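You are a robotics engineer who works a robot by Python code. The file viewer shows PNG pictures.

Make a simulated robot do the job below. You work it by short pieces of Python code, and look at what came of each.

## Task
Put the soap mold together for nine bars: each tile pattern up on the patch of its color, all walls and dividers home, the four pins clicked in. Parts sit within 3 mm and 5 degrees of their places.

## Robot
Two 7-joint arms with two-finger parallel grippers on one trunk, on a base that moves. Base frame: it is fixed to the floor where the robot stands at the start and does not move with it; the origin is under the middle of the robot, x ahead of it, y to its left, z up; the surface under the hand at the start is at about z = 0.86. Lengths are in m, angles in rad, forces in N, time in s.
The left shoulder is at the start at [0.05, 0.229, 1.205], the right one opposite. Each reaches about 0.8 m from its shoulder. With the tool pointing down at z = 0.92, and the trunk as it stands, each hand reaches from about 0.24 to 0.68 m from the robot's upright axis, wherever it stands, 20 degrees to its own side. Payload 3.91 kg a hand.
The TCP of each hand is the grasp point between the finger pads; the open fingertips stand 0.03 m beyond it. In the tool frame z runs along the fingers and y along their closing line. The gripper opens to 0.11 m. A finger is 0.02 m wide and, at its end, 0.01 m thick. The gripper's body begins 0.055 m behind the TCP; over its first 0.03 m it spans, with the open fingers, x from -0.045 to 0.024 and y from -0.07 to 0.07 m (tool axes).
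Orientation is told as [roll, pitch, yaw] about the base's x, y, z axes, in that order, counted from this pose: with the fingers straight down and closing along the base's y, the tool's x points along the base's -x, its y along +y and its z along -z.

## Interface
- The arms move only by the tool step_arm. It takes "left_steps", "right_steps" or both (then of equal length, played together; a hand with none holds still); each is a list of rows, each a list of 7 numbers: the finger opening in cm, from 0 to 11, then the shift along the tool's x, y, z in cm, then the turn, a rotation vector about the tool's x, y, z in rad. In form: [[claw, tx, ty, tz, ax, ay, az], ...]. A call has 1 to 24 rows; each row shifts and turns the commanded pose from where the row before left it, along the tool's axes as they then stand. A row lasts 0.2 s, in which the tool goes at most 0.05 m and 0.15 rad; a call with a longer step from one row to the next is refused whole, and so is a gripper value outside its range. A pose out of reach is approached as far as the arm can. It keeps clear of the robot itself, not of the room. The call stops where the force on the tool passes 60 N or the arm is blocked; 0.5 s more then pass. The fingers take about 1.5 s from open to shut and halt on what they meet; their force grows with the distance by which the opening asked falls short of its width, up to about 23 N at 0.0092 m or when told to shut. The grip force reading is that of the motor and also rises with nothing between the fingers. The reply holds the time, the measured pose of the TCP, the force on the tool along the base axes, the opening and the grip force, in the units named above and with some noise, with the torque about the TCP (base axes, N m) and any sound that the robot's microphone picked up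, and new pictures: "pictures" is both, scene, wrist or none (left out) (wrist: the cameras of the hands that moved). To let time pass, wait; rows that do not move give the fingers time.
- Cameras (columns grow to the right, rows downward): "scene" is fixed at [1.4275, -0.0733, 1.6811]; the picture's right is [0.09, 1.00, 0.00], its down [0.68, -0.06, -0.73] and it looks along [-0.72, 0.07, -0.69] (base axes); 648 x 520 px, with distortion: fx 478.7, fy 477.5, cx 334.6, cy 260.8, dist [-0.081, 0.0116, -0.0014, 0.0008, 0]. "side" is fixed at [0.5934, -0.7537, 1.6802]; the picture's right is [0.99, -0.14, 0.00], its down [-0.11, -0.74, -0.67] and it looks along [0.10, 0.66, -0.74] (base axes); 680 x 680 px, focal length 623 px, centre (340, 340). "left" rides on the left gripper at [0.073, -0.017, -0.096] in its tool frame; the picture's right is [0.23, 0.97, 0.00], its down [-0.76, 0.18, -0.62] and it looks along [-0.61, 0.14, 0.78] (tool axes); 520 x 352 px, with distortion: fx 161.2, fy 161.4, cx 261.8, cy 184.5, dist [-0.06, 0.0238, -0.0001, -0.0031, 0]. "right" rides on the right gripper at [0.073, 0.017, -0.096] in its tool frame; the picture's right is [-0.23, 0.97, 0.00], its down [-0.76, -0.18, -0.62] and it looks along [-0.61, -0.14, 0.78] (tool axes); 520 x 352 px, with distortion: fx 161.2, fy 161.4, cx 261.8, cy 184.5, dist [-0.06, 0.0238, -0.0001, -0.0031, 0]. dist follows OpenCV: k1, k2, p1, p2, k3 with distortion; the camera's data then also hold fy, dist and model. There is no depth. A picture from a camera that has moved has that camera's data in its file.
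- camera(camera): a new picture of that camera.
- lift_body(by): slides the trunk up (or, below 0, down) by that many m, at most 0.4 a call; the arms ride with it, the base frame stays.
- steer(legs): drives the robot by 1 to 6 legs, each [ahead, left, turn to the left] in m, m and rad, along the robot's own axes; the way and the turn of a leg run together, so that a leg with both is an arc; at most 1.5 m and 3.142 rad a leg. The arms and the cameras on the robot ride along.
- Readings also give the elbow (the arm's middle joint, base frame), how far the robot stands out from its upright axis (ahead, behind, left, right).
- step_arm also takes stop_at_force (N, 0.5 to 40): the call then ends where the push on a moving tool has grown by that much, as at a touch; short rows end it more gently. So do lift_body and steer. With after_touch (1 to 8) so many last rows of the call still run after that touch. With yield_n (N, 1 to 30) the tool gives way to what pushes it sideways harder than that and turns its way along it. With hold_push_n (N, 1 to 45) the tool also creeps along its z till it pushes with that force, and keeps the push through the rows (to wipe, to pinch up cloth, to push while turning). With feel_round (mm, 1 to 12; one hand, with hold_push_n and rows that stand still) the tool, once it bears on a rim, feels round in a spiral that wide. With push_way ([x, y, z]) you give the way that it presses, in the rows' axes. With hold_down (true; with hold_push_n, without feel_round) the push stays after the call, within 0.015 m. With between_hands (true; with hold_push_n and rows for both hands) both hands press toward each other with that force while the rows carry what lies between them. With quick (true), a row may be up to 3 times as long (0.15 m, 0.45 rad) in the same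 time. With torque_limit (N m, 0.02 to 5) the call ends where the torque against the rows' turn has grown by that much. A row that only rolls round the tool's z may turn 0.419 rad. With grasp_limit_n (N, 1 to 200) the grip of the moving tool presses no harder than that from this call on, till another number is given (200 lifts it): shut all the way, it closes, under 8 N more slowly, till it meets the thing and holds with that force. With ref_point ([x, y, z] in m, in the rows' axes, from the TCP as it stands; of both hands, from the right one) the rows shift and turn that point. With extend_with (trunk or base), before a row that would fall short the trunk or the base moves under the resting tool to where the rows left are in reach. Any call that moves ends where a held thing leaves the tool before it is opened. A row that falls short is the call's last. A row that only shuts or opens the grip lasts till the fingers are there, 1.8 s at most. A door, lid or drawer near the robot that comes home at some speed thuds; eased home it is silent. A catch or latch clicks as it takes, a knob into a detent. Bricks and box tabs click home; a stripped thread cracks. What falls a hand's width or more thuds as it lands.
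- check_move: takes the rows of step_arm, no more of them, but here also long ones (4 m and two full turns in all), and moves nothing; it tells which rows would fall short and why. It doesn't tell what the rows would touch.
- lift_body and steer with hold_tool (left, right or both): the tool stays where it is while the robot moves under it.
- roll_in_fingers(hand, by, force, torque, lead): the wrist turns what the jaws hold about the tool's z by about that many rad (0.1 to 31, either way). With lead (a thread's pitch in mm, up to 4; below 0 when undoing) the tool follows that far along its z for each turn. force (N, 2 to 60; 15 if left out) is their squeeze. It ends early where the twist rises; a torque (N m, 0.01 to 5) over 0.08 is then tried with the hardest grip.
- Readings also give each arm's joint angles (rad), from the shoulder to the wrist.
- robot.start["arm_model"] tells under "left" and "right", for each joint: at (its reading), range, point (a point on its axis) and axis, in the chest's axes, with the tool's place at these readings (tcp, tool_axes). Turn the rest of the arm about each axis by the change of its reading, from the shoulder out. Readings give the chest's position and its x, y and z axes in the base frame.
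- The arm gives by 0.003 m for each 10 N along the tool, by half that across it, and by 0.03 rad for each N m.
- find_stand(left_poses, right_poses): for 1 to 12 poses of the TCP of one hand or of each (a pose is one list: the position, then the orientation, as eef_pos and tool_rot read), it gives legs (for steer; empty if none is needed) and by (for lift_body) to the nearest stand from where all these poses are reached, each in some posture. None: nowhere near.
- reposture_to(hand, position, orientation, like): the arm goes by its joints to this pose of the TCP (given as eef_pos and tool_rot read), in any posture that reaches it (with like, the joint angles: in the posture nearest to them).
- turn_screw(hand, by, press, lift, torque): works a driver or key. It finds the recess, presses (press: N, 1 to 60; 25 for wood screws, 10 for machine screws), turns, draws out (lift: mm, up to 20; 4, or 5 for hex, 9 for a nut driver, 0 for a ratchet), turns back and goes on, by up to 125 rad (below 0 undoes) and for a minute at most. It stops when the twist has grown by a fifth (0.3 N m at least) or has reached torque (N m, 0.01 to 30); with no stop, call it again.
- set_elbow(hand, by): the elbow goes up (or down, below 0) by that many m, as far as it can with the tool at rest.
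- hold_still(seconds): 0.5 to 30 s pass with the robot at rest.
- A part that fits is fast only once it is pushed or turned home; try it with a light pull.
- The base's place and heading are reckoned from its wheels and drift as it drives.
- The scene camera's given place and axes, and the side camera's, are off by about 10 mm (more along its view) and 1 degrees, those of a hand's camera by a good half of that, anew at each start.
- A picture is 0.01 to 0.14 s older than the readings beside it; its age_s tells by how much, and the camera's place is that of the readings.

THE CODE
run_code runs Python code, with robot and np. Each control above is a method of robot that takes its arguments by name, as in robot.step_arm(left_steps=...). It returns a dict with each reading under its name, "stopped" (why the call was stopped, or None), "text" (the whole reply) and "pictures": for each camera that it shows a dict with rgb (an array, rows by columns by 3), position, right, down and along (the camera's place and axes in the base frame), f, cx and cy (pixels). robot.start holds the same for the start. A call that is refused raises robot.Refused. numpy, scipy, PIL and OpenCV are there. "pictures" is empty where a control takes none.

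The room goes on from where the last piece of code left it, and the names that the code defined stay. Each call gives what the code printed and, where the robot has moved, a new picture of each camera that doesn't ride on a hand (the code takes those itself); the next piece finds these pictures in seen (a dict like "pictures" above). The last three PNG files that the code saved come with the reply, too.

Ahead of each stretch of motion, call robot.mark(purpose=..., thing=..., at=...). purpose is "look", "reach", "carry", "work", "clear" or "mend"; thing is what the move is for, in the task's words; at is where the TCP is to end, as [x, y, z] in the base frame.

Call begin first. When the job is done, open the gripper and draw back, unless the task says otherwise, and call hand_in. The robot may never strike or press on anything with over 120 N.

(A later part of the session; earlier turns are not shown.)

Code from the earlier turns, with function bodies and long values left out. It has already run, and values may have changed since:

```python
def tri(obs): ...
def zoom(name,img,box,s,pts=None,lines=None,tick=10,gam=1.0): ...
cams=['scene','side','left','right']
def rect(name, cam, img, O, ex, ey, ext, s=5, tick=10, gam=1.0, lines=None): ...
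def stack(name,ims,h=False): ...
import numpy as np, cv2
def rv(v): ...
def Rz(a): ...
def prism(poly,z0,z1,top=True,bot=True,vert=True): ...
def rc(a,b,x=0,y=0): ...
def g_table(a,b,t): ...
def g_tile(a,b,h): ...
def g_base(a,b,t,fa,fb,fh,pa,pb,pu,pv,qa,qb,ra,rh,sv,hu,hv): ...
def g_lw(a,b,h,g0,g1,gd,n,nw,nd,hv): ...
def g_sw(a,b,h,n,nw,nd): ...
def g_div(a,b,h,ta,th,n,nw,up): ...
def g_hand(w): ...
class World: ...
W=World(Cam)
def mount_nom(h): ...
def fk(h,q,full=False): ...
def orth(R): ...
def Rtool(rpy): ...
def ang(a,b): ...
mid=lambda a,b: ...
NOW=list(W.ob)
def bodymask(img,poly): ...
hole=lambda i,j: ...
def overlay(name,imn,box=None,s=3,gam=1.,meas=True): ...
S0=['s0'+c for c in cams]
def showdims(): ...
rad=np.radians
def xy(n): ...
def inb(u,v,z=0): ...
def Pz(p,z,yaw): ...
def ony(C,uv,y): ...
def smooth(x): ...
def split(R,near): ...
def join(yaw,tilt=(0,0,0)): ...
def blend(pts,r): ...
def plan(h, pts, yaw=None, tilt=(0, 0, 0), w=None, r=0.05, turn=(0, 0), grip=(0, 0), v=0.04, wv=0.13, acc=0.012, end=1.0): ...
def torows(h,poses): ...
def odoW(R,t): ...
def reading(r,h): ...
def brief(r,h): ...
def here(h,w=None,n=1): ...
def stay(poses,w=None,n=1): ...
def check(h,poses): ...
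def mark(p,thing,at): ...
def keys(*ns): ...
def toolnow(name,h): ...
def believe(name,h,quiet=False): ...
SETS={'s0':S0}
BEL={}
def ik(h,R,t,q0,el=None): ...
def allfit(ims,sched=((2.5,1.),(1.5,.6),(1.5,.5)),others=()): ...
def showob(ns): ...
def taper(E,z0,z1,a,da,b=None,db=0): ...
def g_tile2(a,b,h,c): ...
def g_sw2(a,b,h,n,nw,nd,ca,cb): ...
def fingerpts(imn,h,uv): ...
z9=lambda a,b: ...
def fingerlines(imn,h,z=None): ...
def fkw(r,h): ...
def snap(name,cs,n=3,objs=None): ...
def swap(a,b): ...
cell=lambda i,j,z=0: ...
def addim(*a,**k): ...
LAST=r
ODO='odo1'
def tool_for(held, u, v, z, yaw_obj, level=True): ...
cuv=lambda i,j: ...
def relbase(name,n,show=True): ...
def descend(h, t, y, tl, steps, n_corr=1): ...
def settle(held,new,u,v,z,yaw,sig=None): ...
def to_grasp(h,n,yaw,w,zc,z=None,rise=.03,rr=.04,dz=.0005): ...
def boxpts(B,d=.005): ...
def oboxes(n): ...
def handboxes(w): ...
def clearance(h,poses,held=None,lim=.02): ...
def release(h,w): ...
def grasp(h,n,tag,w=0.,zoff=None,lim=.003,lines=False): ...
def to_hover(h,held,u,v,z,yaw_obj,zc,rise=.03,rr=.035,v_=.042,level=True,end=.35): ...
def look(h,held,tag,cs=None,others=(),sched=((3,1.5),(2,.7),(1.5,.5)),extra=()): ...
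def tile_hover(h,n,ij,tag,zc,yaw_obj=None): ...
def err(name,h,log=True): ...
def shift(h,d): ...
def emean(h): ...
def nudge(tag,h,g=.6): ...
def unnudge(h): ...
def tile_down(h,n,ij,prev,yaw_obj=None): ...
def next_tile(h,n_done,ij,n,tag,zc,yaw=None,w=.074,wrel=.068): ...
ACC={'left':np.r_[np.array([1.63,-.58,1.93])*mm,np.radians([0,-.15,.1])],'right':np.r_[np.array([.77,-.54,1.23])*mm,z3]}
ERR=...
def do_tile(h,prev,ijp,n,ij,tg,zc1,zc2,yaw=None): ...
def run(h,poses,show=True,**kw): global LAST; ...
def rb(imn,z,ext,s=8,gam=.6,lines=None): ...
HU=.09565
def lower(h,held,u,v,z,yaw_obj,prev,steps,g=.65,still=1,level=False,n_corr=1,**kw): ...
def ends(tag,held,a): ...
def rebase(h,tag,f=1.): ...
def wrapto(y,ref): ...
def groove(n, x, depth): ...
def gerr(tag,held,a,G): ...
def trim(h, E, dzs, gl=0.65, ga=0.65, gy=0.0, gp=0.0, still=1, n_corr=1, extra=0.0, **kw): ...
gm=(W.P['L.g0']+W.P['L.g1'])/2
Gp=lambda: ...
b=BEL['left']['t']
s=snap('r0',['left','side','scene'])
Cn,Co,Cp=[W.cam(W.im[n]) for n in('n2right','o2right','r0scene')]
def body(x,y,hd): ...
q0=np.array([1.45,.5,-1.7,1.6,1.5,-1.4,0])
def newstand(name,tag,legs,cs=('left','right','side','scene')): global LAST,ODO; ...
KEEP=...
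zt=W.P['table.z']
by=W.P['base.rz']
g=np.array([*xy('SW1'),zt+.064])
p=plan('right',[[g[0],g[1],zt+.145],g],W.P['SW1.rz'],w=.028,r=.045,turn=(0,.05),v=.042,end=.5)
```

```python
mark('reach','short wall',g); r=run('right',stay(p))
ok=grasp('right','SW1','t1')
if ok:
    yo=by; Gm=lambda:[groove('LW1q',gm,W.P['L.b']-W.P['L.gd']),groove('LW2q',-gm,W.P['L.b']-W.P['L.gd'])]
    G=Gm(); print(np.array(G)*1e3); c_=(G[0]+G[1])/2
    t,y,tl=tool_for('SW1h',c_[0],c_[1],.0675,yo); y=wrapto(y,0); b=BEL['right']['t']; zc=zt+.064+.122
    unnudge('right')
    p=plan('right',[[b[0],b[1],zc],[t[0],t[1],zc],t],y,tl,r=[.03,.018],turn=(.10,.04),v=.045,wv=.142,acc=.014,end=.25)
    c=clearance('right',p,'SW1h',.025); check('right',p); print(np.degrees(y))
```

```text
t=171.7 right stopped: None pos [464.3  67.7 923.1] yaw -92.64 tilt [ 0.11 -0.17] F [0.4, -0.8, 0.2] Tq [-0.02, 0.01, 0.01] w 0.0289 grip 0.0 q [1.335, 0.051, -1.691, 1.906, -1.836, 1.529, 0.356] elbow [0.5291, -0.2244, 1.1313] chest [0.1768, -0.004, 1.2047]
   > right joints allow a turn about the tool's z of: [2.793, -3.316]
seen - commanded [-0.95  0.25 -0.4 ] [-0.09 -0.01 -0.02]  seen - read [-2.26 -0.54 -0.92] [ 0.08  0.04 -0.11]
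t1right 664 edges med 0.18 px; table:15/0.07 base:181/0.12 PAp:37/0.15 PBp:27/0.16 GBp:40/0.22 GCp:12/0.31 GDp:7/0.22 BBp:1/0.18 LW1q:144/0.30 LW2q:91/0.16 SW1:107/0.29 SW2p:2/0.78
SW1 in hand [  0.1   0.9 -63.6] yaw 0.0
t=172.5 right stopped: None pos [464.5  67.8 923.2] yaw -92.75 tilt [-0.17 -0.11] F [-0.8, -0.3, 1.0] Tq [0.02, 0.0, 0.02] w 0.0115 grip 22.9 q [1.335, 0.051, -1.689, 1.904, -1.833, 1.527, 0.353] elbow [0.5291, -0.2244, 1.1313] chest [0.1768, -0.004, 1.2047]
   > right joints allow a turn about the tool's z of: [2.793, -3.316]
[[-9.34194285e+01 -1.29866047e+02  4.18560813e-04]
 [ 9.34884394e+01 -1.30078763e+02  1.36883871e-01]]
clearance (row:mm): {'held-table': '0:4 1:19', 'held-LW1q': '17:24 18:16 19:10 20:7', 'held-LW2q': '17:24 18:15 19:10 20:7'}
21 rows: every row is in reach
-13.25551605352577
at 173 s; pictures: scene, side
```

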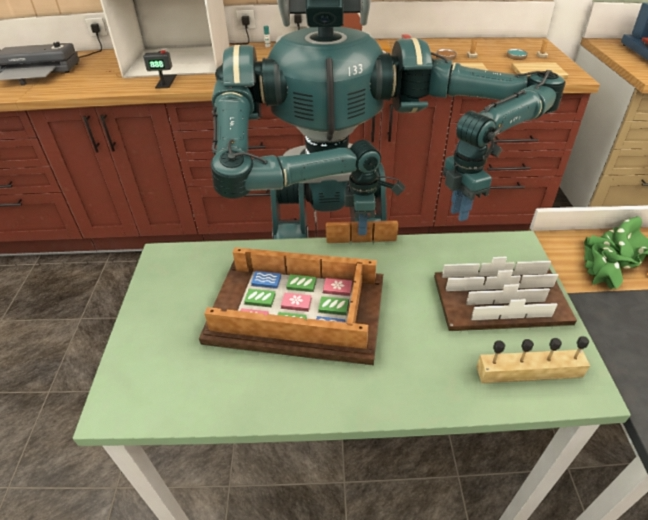

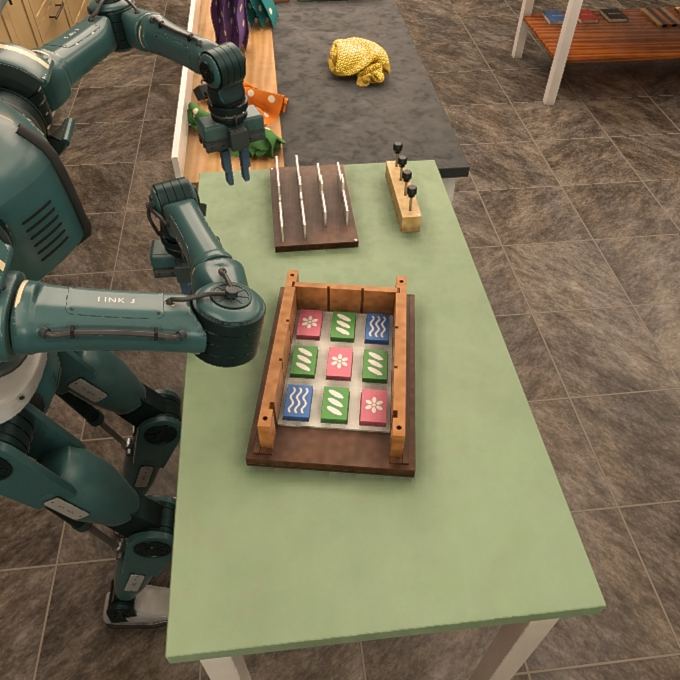

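```python
print(len(p), t, p[-1])
mark('carry','short wall',t-[0,0,.0675]); r=run('right',stay(p,n=2))
print({k:W.prior[k] for k in W.prior if k.startswith('SW1h')})
```

```text
21 [ 0.66305355 -0.23459351  1.01177291] (array([ 0.66305355, -0.23459351,  1.01177291]), np.float64(-0.2313523991849895), array([0., 0., 0.]), np.float64(0.0))
t=177.3 right stopped: None pos [ 665.1 -233.5 1010.1] yaw -13.22 tilt [0.06 0.17] F [1.0, 1.0, 0.0] Tq [0.02, 0.03, -0.01] w 0.0115 grip 23.1 q [1.421, 0.848, -1.407, 1.71, -1.658, 1.635, -2.058] elbow [0.4448, -0.4508, 1.182] chest [0.1755, -0.0025, 1.2141]
   > right joints allow a turn about the tool's z of: [5.061, -0.873]
{'SW1h.x': (0.0001025512293589046, 0.0015), 'SW1h.y': (0.0, 0.0006), 'SW1h.z': (-0.06360515641108243, 0.001), 'SW1h.rx': (0.0, 0.006), 'SW1h.ry': (0.0, 0.012), 'SW1h.rz': (0.0, 0.006)}
at 177 s; pictures: scene, side
```

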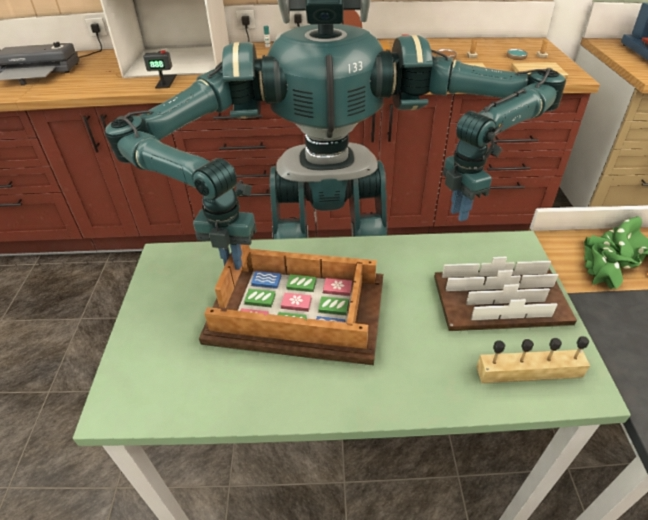

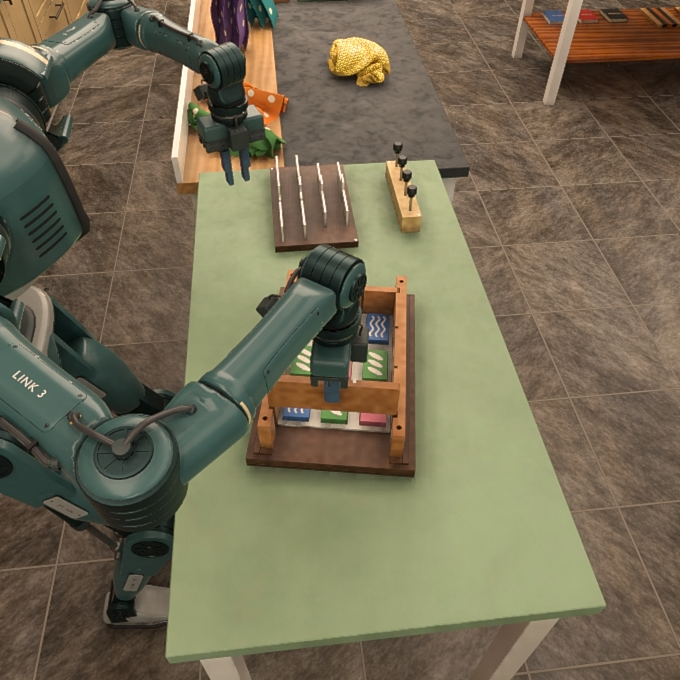

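```python
for k,s in (('x',.002),('z',.0015),('ry',.02)):
    W.prior['SW1h.'+k]=(W.prior['SW1h.'+k][0],s)
look('right','SW1h','u1',['right','side','scene'])
E=gerr('u1','SW1h',.092,Gm()); print(E)
import inspect
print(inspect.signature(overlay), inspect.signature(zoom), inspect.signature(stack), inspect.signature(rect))
overlay('o1.png','u1.right',(60,20,460,330),3)
overlay('o2.png','u1.side',(240,330,440,480),5)
```

```text
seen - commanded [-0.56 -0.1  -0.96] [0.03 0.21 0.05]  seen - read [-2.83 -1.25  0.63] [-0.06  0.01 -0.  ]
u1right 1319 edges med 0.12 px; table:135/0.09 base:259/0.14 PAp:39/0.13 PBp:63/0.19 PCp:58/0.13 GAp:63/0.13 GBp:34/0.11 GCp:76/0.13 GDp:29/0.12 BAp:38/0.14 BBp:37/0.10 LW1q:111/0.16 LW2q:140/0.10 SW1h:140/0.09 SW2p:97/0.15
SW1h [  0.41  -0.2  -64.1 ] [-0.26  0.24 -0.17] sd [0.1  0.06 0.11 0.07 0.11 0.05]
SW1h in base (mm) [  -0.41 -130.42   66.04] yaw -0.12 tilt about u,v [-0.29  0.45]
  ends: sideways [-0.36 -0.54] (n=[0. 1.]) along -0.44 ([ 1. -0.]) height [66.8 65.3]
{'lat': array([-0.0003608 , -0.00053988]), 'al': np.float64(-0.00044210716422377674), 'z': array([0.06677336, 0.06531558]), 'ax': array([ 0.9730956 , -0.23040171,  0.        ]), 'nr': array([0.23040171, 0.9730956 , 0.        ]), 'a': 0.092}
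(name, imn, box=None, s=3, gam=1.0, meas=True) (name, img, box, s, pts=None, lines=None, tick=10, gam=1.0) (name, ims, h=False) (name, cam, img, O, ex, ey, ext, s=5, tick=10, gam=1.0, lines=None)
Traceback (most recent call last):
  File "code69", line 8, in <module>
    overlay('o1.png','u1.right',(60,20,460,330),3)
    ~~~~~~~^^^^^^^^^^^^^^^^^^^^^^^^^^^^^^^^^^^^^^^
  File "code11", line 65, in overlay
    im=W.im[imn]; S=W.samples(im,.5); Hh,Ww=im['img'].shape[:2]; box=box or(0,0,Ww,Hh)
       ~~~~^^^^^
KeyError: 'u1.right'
at 177 s; pictures: none, as the robot has not moved
```

```python
print(SETS['u1'])
overlay('o1.png','u1right',(60,20,460,330),3)
overlay('o2.png','u1side',(240,330,440,480),5)
print(Gm())
print({k:round(W.P[k]*1e3,2) for k in W.P if k.startswith(('L.','S.','D.'))})
```

```text
['u1right', 'u1side', 'u1scene']
[array([-9.34194285e-02, -1.29866047e-01,  4.18560813e-07]), array([ 0.09348844, -0.13007876,  0.00013688])]
{'L.a': np.float64(166.82), 'L.b': np.float64(8.89), 'L.h': np.float64(60.09), 'L.g0': np.float64(123.31), 'L.g1': np.float64(136.57), 'L.gd': np.float64(6.47), 'L.n': np.float64(41.98), 'L.nw': np.float64(2.67), 'L.nd': np.float64(5.02), 'S.a': np.float64(92.02), 'S.b': np.float64(5.88), 'S.h': np.float64(60.26), 'S.n': np.float64(29.53), 'D.b': 1.5, 'D.h': 55.5, 'D.ta': np.float64(15.82), 'D.th': np.float64(17.94), 'D.nw': 2.4, 'S.ca': np.float64(-0.29), 'S.cb': np.float64(0.08)}
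at 177 s; pictures: o1.png, o2.png
```

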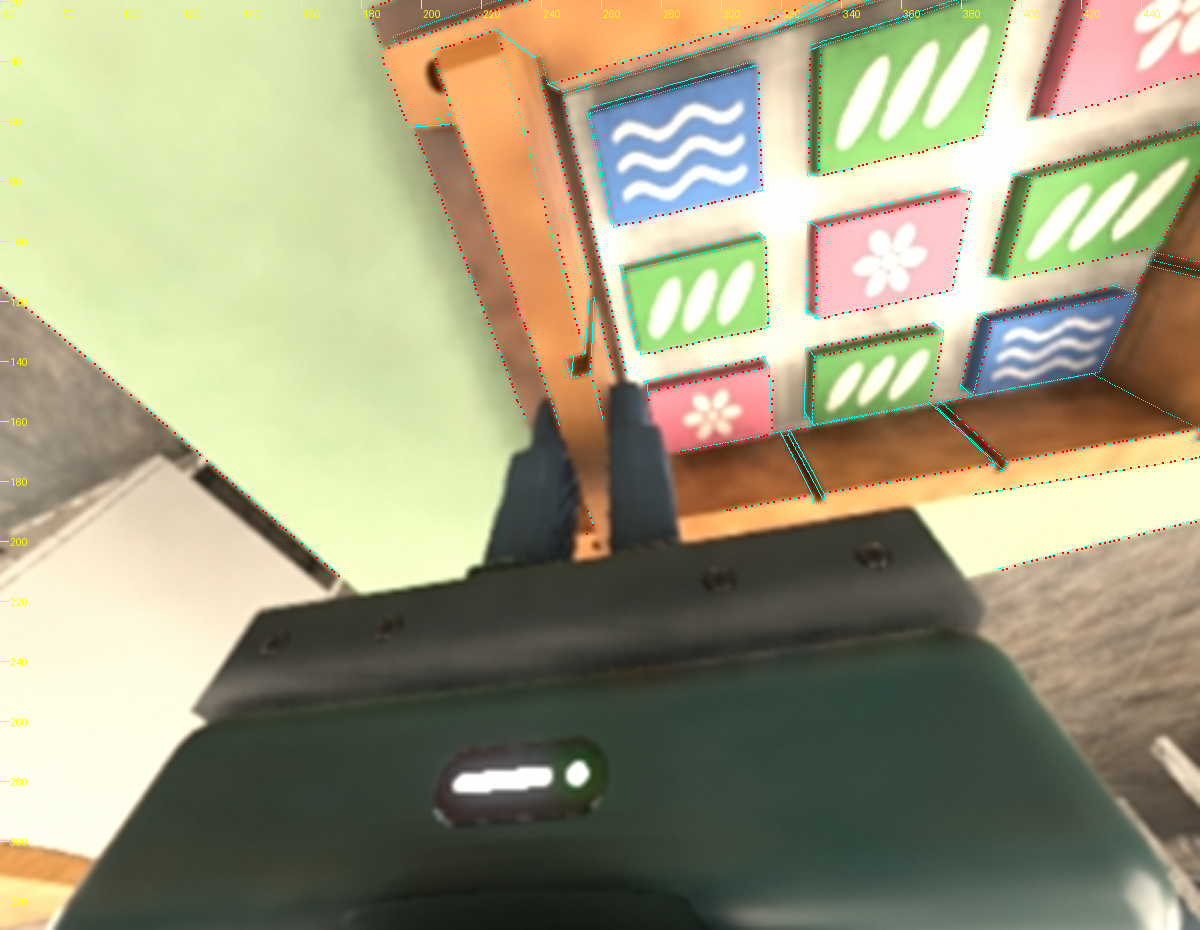

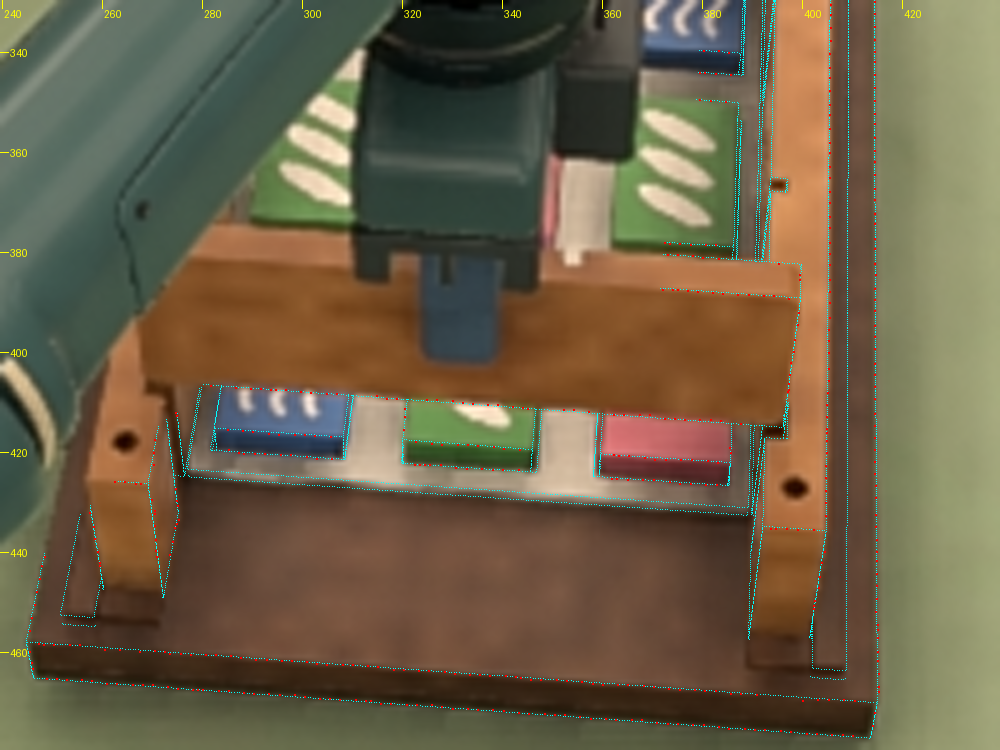

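```python
import dis
_run=run
def run(h,p,**kw):
    print('DRY',h,kw); 
    for q in p: print(((q[0]-BEL[h]['t'])*1e3).round(2),np.degrees(q[1]).round(2),np.degrees(q[2]).round(2),q[3])
try:
    trim('right',E,[2,1],gl=.3,ga=.3,gp=.5)
finally:
    run=_run
print(BEL['right'])
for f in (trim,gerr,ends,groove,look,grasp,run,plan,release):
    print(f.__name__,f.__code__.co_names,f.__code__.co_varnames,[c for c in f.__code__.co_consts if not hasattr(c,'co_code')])
```

```text
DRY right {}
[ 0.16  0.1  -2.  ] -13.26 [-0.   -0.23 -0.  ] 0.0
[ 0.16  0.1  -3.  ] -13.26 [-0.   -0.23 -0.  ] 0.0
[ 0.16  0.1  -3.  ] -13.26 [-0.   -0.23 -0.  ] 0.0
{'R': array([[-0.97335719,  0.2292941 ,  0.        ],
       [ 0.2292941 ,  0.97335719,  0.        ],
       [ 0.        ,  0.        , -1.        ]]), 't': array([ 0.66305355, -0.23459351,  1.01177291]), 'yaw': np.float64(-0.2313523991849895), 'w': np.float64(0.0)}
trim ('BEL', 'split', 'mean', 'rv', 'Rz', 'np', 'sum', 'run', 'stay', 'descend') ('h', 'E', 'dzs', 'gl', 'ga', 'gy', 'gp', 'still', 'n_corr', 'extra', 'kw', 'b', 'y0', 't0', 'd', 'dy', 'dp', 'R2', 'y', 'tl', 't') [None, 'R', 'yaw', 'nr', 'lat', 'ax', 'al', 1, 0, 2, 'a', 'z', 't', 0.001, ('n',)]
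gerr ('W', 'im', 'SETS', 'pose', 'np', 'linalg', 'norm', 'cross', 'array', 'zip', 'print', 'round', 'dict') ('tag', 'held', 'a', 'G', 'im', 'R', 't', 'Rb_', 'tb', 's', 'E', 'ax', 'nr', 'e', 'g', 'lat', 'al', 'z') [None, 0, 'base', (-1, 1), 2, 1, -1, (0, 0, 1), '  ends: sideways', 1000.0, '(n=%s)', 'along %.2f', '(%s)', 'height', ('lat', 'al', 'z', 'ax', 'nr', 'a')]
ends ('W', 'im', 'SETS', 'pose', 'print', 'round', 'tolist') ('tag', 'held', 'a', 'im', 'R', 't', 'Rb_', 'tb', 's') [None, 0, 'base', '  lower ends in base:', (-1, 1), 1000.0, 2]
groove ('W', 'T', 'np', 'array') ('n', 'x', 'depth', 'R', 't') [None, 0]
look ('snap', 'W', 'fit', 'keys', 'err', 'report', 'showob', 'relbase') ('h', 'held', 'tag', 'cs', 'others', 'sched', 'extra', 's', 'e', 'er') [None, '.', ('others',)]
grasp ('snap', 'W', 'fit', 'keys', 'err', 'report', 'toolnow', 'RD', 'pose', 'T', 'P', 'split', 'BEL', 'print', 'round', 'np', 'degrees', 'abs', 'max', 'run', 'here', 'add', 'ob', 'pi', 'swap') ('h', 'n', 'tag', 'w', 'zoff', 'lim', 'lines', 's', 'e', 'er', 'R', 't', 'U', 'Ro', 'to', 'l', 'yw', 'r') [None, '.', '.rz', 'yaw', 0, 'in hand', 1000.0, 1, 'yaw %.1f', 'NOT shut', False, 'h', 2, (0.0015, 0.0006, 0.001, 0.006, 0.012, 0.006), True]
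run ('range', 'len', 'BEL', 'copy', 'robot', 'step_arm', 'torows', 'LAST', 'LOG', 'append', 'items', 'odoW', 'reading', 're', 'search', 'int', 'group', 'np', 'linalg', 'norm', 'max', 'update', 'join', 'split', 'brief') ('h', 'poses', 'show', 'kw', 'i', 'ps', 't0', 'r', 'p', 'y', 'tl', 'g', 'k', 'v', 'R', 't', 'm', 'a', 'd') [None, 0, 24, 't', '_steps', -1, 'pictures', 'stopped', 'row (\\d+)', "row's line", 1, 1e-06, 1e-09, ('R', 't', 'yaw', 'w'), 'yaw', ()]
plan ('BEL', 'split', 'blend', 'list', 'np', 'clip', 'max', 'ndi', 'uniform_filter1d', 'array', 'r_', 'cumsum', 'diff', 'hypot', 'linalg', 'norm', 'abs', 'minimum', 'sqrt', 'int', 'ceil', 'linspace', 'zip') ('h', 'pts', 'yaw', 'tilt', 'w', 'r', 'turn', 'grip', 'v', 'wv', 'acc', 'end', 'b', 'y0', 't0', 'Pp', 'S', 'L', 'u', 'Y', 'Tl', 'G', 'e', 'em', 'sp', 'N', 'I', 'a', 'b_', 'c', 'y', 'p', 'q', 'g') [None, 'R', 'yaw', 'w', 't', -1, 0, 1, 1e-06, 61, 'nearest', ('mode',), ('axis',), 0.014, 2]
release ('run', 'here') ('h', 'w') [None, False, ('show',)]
at 177 s; pictures: none, as the robot has not moved
```

```python
for k in ('x','y','z','rx','ry','rz'):
    W.prior['SW1h.'+k]=(W.P['SW1h.'+k], .0001 if len(k)==1 else .001)
trim('right',E,[2,1.2],gl=.4,ga=.2,gp=.5,still=1)
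look('right','SW1h','u2',['right','side','scene'])
E=gerr('u2','SW1h',.092,Gm())
```

```text
t=178.0 right stopped: None pos [ 666.1 -234.8 1006.9] yaw -13.22 tilt [0.06 0.17] F [-0.1, 0.8, -1.1] Tq [-0.02, 0.0, 0.0] w 0.0115 grip 22.7 q [1.415, 0.846, -1.41, 1.707, -1.663, 1.63, -2.058] elbow [0.4458, -0.452, 1.1813] chest [0.1756, -0.0024, 1.2141]
   > right joints allow a turn about the tool's z of: [5.061, -0.873]
seen - commanded [ 3.26 -0.23 -1.67] [0.11 0.53 0.07]  seen - read [ 0.11 -0.38 -0.18] [-0.    0.12 -0.  ]
u2right 978 edges med 0.16 px; table:136/0.15 base:170/0.10 PAp:37/1.79 PBp:46/0.15 PCp:26/0.09 GAp:37/0.27 GBp:35/0.60 GCp:59/0.18 GDp:11/0.06 BAp:17/0.07 BBp:45/0.25 LW1q:14/0.09 LW2q:140/1.59 SW1h:146/0.10 SW2p:59/0.06
SW1h [  0.42  -0.18 -64.02] [-0.26  0.22 -0.15] sd [0.05 0.05 0.07 0.04 0.05 0.04]
SW1h in base (mm) [   3.32 -129.46   62.21] yaw -0.09 tilt about u,v [-0.28  0.53]
  ends: sideways [0.55 0.48] (n=[0. 1.]) along 3.28 ([ 1. -0.]) height [63.1 61.4]
at 178 s; pictures: scene, side
```

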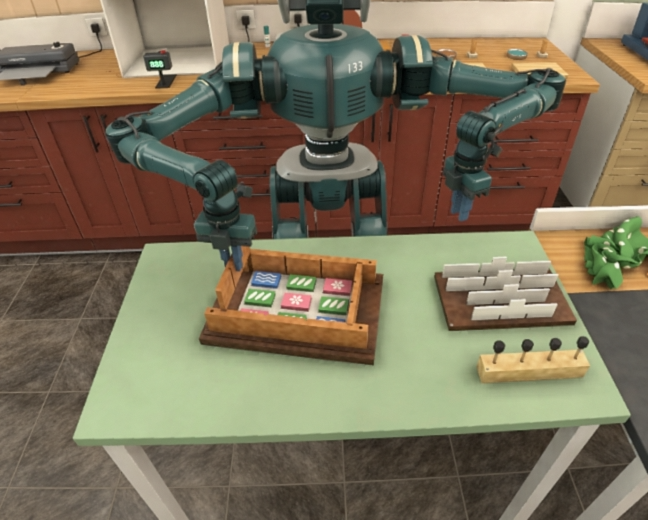

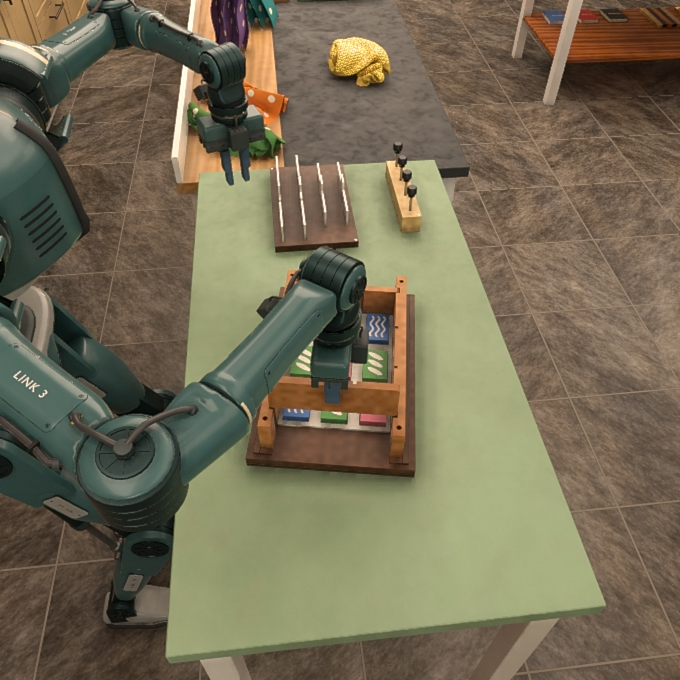

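```python
print(W.v('u1.right'),W.v('u2.right'),[W.prior['u2.right.'+k] for k in ('x','y','z','rx','ry','rz')])
for k in ('x','y','z','rx','ry','rz'): W.P['u2.right.'+k]=W.P['u1.right.'+k]
W.fit(SETS['u2'],keys('u2.right','SW1h'),((4,2),(3,1.5),(2,.7),(1.5,.5)))
W.report('u2right'); W.report('u2side'); err('u2','right',log=False); showob(['u2.right','SW1h']); relbase('u2','SW1h'); E=gerr('u2','SW1h',.092,Gm())
overlay('o1.png','u2right',(160,10,460,240),4)
```

```text
[-2.83251327e-03 -1.24827992e-03  6.29858536e-04 -9.82604673e-04
  1.81259550e-04 -2.31616460e-05] [ 1.13116090e-04 -3.80331593e-04 -1.84975518e-04 -3.13191278e-05
  2.16920076e-03 -4.04305144e-05] [(0.0, 0.0005), (0.0, 0.0005), (0.0, 0.0005), (0.0, 0.001), (0.0, 0.001), (0.0, 0.001)]
u2right 1343 edges med 0.13 px; table:130/0.12 base:267/0.15 PAp:39/0.08 PBp:64/0.18 PCp:59/0.13 GAp:60/0.19 GBp:35/0.11 GCp:76/0.12 GDp:29/0.10 BAp:37/0.11 BBp:43/0.07 LW1q:116/0.17 LW2q:146/0.08 SW1h:144/0.09 SW2p:98/0.16
u2side 1378 edges med 0.12 px; table:733/0.12 base:253/0.12 PAp:12/0.13 GBp:9/0.14 GDp:11/0.14 BAp:9/0.08 BBp:6/0.18 LW1q:27/0.10 LW2q:78/0.12 SW1h:63/0.13 SW2p:10/0.10 rack:78/0.13 block:89/0.08
seen - commanded [-0.23  0.52 -1.49] [0.08 0.44 0.04]  seen - read [-3.38  0.36 -0.01] [-0.04  0.03 -0.03]
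u2.right [-3.38  0.36 -0.01] [-0.04  0.03 -0.03] sd [0.05 0.05 0.05 0.02 0.02 0.01]
SW1h [  0.42  -0.19 -64.06] [-0.26  0.24 -0.16] sd [0.05 0.04 0.07 0.04 0.05 0.04]
SW1h in base (mm) [  -0.15 -129.55   62.35] yaw -0.13 tilt about u,v [-0.29  0.45]
  ends: sideways [0.52 0.32] (n=[0. 1.]) along -0.18 ([ 1. -0.]) height [63.1 61.6]
at 178 s; pictures: o1.png
```

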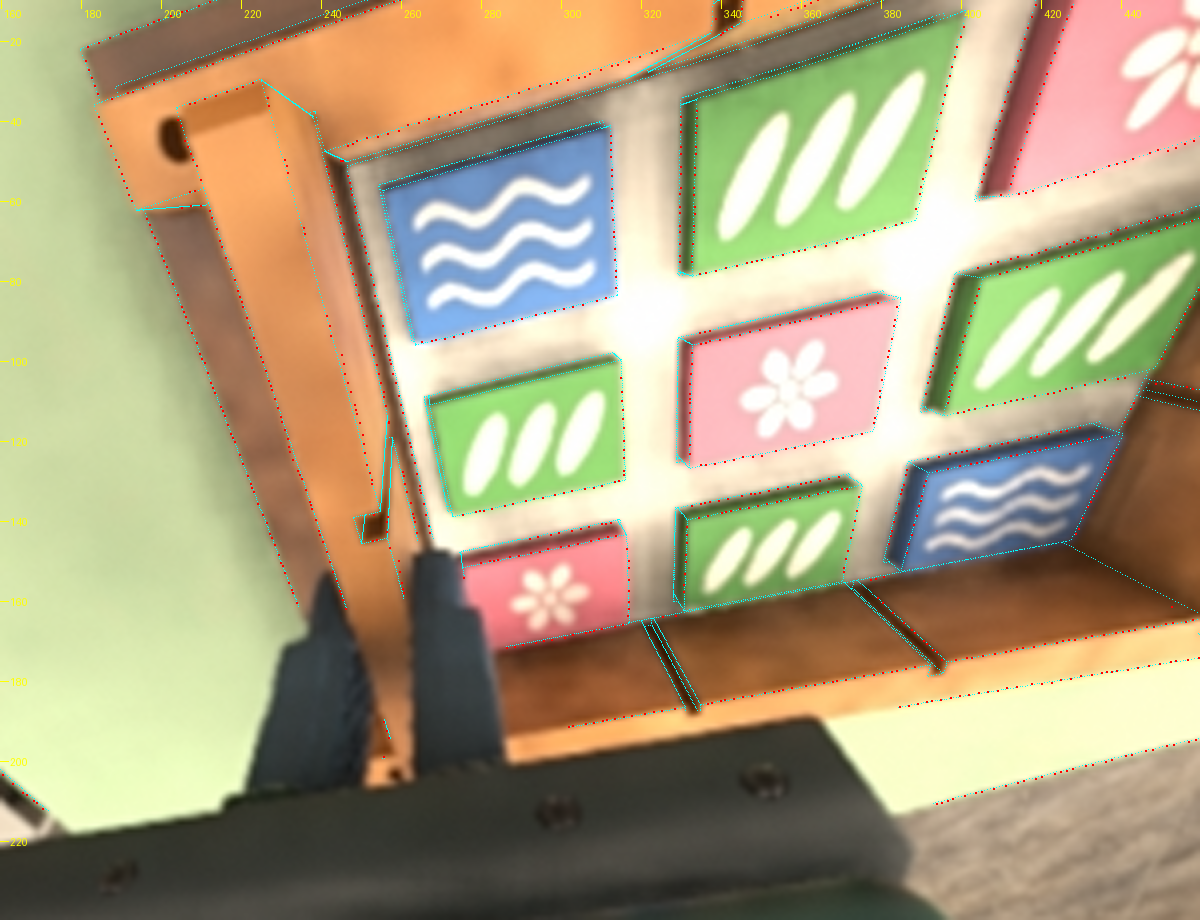

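```python
mark('carry','short wall',inb(0,-.130,.064))
trim('right',E,[.3,.7,1,1,1,1.5,2,2.5],gl=.75,ga=.3,gp=0,still=0,stop_at_force=3.5)
def look2(h,held,tag,cs,prev=None,sched=((4,2),(3,1.5),(2,.7),(1.5,.5)),extra=(),others=()):
    s=snap(tag,list(cs)); best=None
    K=keys(tag+'.'+h,*([held] if held else []))+list(extra); P0={k:W.P[k] for k in K}
    inits=[np.zeros(6)]+([W.v(prev+'.'+h)] if prev else [])
    for i0 in inits:
        W.P.update(P0)
        for k,x in zip(('x','y','z','rx','ry','rz'),i0): W.P[tag+'.'+h+'.'+k]=x
        W.fit(s,K,sched)
        import io,contextlib
        f=io.StringIO()
        with contextlib.redirect_stdout(f): W.report(tag+h)
        txt=f.getvalue(); n=int(txt.split()[1]); 
        if best is None or n>best[0]: best=(n,{k:W.P[k] for k in K},txt)
    W.P.update(best[1]); print(best[2].strip()); err(tag,h,log=False)
    if held: showob([held]); relbase(tag,held)
look2('right','SW1h','u3',['right','side','scene'],'u2'); E=gerr('u3','SW1h',.092,Gm())
```

```text
t=180.0 right stopped: None pos [ 665.3 -234.4  997.2] yaw -13.22 tilt [0.06 0.17] F [-0.5, 0.2, -1.2] Tq [0.02, 0.0, -0.02] w 0.0115 grip 23.0 q [1.396, 0.848, -1.417, 1.705, -1.677, 1.609, -2.061] elbow [0.4453, -0.4503, 1.1762] chest [0.1755, -0.0025, 1.2141]
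   > right joints allow a turn about the tool's z of: [5.061, -0.873]
u3right 1345 edges med 0.13 px; table:129/0.16 base:304/0.13 PAp:39/0.10 PBp:68/0.14 PCp:55/0.12 GAp:62/0.24 GBp:36/0.06 GCp:81/0.10 GDp:50/0.19 BAp:42/0.16 BBp:49/0.13 LW1q:84/0.21 LW2q:117/0.08 SW1h:146/0.12 SW2p:83/0.14
seen - commanded [-0.38 -0.23 -1.57] [0.14 0.47 0.02]  seen - read [-2.63 -0.81 -0.04] [-0.02  0.04  0.  ]
SW1h [  0.41  -0.16 -64.08] [-0.23  0.25 -0.18] sd [0.05 0.04 0.07 0.04 0.05 0.04]
SW1h in base (mm) [-1.3000e-01 -1.3054e+02  5.2260e+01] yaw -0.17 tilt about u,v [-0.2   0.51]
  ends: sideways [-0.4  -0.73] (n=[0. 1.]) along -0.16 ([ 1. -0.]) height [53.1 51.4]
at 180 s; pictures: scene, side
```

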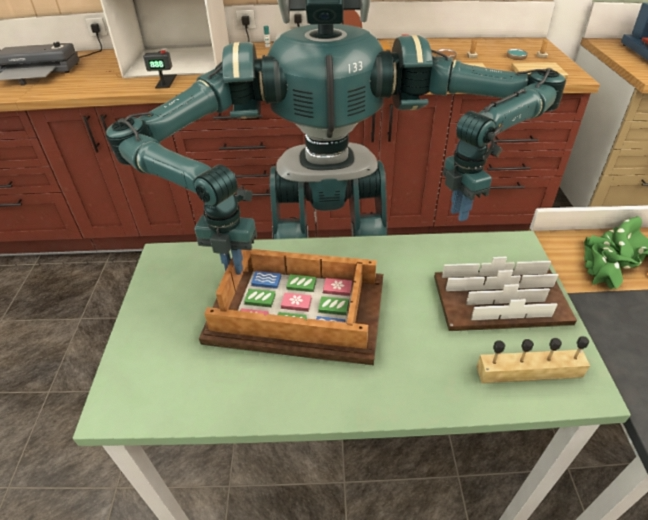

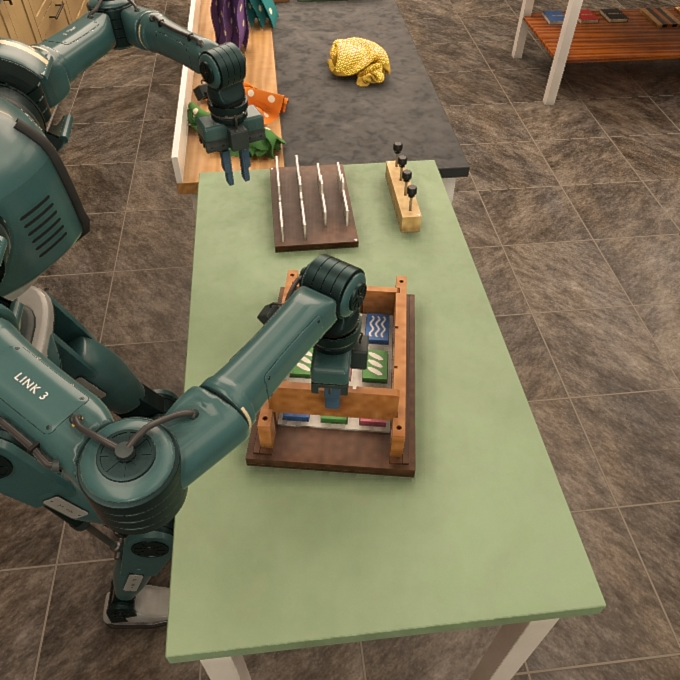

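```python
trim('right',E,[4,5,5,5,5,5,5,5,4,3,2,1.5,1.2,1,1,1,1],gl=.4,ga=.3,gp=0,still=0,n_corr=3,stop_at_force=7)
look2('right','SW1h','u4',['right','side','scene'],'u3'); E=gerr('u4','SW1h',.092,Gm())
```

```text
t=183.6 right stopped: None pos [ 665.2 -233.7  944.5] yaw -13.22 tilt [ 0.06 -0.17] F [0.2, -0.1, 4.1] Tq [0.03, 0.15, 0.03] w 0.0115 grip 23.4 q [1.307, 0.836, -1.457, 1.681, -1.756, 1.506, -2.068] elbow [0.4491, -0.4464, 1.1566] chest [0.1751, -0.0024, 1.2142]
   > right joints allow a turn about the tool's z of: [5.061, -0.873]
u4right 1370 edges med 0.11 px; table:108/0.09 base:338/0.11 PAp:29/0.17 PBp:88/0.10 PCp:27/0.19 GAp:84/0.17 GBp:54/0.10 GCp:73/0.10 GDp:67/0.13 BAp:53/0.14 BBp:77/0.13 LW1q:138/0.12 LW2q:117/0.09 SW1h:115/0.08 SW2p:2/0.25
seen - commanded [-0.62 -0.09  0.61] [-0.02  0.17 -0.01]  seen - read [-2.77 -1.07  0.16] [-0.09  0.05 -0.02]
SW1h [  0.45  -0.23 -64.06] [-0.25  0.23 -0.13] sd [0.06 0.06 0.08 0.05 0.05 0.04]
SW1h in base (mm) [ 6.000e-02 -1.304e+02 -2.500e-01] yaw -0.14 tilt about u,v [-0.3   0.16]
  ends: sideways [-0.31 -0.55] (n=[0. 1.]) along 0.03 ([ 1. -0.]) height [ 0.  -0.5]
at 184 s; pictures: scene, side
```

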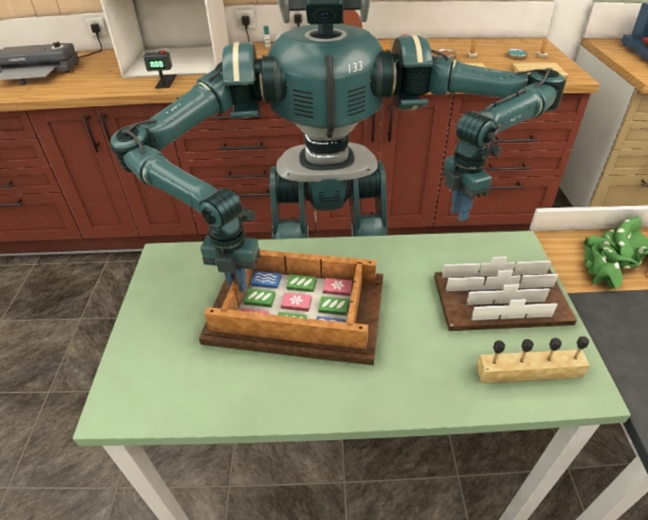

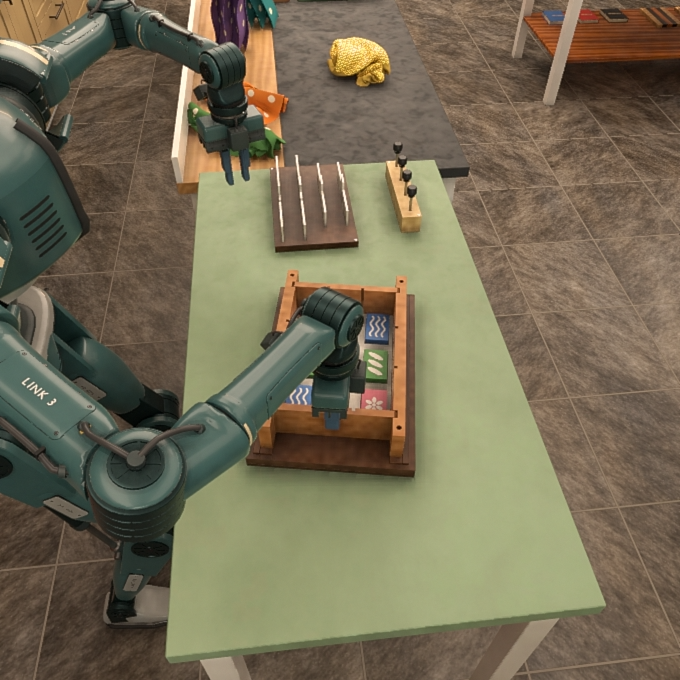

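```python
b=BEL['right']['t'].copy()
for goal,yw in (([.44,-.38,1.03],-13.26),([.44,-.36,1.03],-13.26),([.46,-.36,1.03],0)):
    p=plan('right',[[b[0],b[1],1.03],goal],rad(yw),w=.026,r=.04,turn=(.06,0))
    print(len(p)); check('right',p); clearance('right',p)
print(LAST['stands out'], LAST['robot x, y, heading'], W.v(ODO))
```

```text
12
12 rows: every row is in reach
clearance (row:mm): {}
12
12 rows: every row is in reach
clearance (row:mm): {}
11
11 rows: every row is in reach
clearance (row:mm): {}
[0.528, 0.295, 0.572, 0.511] [0.1794, -0.0015, 0.004] [ 0.00777712  0.00414278  0.          0.          0.         -0.00181225]
at 184 s; pictures: scene, side
```

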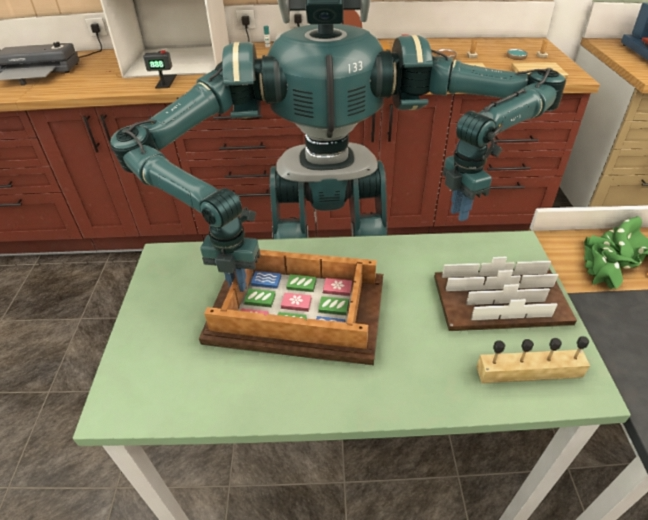

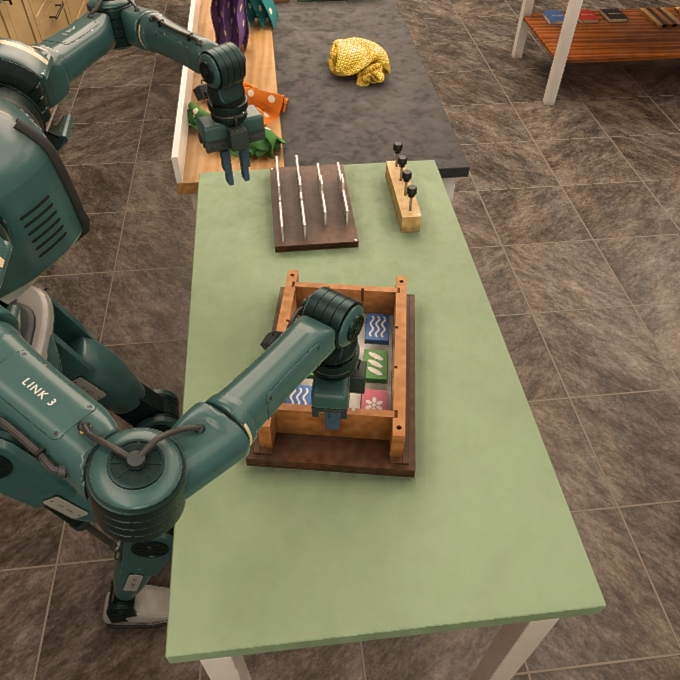

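```python
mark('clear','short wall',np.array([.44,-.38,1.03]))
release('right',.026)
b=BEL['right']['t'].copy()
p=plan('right',[[b[0],b[1],1.03],[.44,-.38,1.03]],rad(-13.26),w=.026,r=.04,turn=(.06,0))
run('right',p)
settle('SW1h','SW1p',0,-.130,0,0,sig=[.0015,.0015,.0002,.001,.0005,.01])
print(NOW)
s=snap('u5',['right','left','side','scene'])
W.fit(s,keys('u5.right','u5.left','SW1p'),((6,3),(4,2),(2.5,1),(1.5,.5)))
for n in s: W.report(n)
showob(['SW1p','SW2p','LW1q','LW2q','u5.right','u5.left'])
overlay('o1.png','u5side',(230,140,450,480),3)
overlay('o2.png','u5scene',(180,230,610,400),3)
```

```text
t=187.3 right stopped: None pos [ 442.9 -380.2 1029.6] yaw -13.22 tilt [ 0.11 -0.06] F [-0.5, -1.1, 0.5] Tq [0.04, -0.02, 0.0] w 0.0266 grip 0.2 q [1.422, 1.805, -1.384, 2.403, -1.515, 1.574, -2.306] elbow [0.1791, -0.5393, 1.2181] chest [0.1763, -0.002, 1.2064]
   > right joints allow a turn about the tool's z of: [5.236, -0.698]
['table', 'base', 'PAp', 'PBp', 'PCp', 'GAp', 'GBp', 'GCp', 'GDp', 'BAp', 'BBp', 'LW1q', 'LW2q', 'SW1p', 'SW2p', 'D1', 'D2', 'D3', 'D4', 'rack', 'block', 'pin1', 'pin2', 'pin3', 'pin4']
u5right 964 edges med 0.12 px; table:270/0.14 base:279/0.08 PAp:8/0.11 PBp:33/0.18 PCp:9/0.43 GAp:15/0.08 GBp:31/0.13 GCp:26/0.15 GDp:21/0.08 BAp:7/0.15 BBp:38/0.35 LW1q:123/0.13 LW2q:81/0.10 SW1p:22/0.23 SW2p:1/0.11
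u5left 519 edges med 0.11 px; table:138/0.11 base:7/0.02 rack:192/0.11 block:182/0.13
u5side 1945 edges med 0.11 px; table:729/0.12 base:347/0.12 PAp:9/0.19 PBp:21/0.16 PCp:25/0.09 GAp:31/0.25 GBp:17/0.14 GCp:28/0.15 GDp:16/0.18 BAp:9/0.13 BBp:17/0.15 LW1q:150/0.08 LW2q:78/0.12 SW1p:132/0.14 SW2p:87/0.10 rack:160/0.13 block:89/0.09
u5scene 1763 edges med 0.11 px; table:792/0.12 base:228/0.10 PAp:10/0.16 PBp:26/0.12 PCp:23/0.13 GAp:26/0.09 GBp:10/0.05 GCp:28/0.11 GDp:20/0.08 BAp:19/0.19 BBp:10/0.06 LW1q:122/0.10 LW2q:125/0.09 SW1p:50/0.09 SW2p:12/0.08 rack:129/0.10 block:133/0.14
SW1p [ 0.0000e+00 -1.3018e+02  1.0000e-02] [ 0.03  0.   -0.1 ] sd [1.5  0.1  0.11 0.05 0.03 0.08]
SW2p [-8.0000e-02  1.3034e+02  8.0000e-02] [ -0.     0.   180.05] sd [0.18 0.11 0.12 0.05 0.03 0.09]
LW1q [-9.589e+01  2.000e-02  1.000e-02] [ -0.     0.   -89.98] sd [0.08 0.1  0.1  0.03 0.02 0.03]
LW2q [95.81 -0.19  0.16] [ 0.000e+00 -1.000e-02  9.004e+01] sd [0.08 0.09 0.08 0.03 0.02 0.03]
u5.right [-1.07  0.25  0.27] [-0.01 -0.04  0.01] sd [0.11 0.13 0.15 0.03 0.03 0.02]
u5.left [-2.09 -0.41  0.17] [-0.01 -0.01 -0.03] sd [0.12 0.24 0.16 0.04 0.03 0.03]
at 187 s; pictures: scene, side, o1.png, o2.png
```

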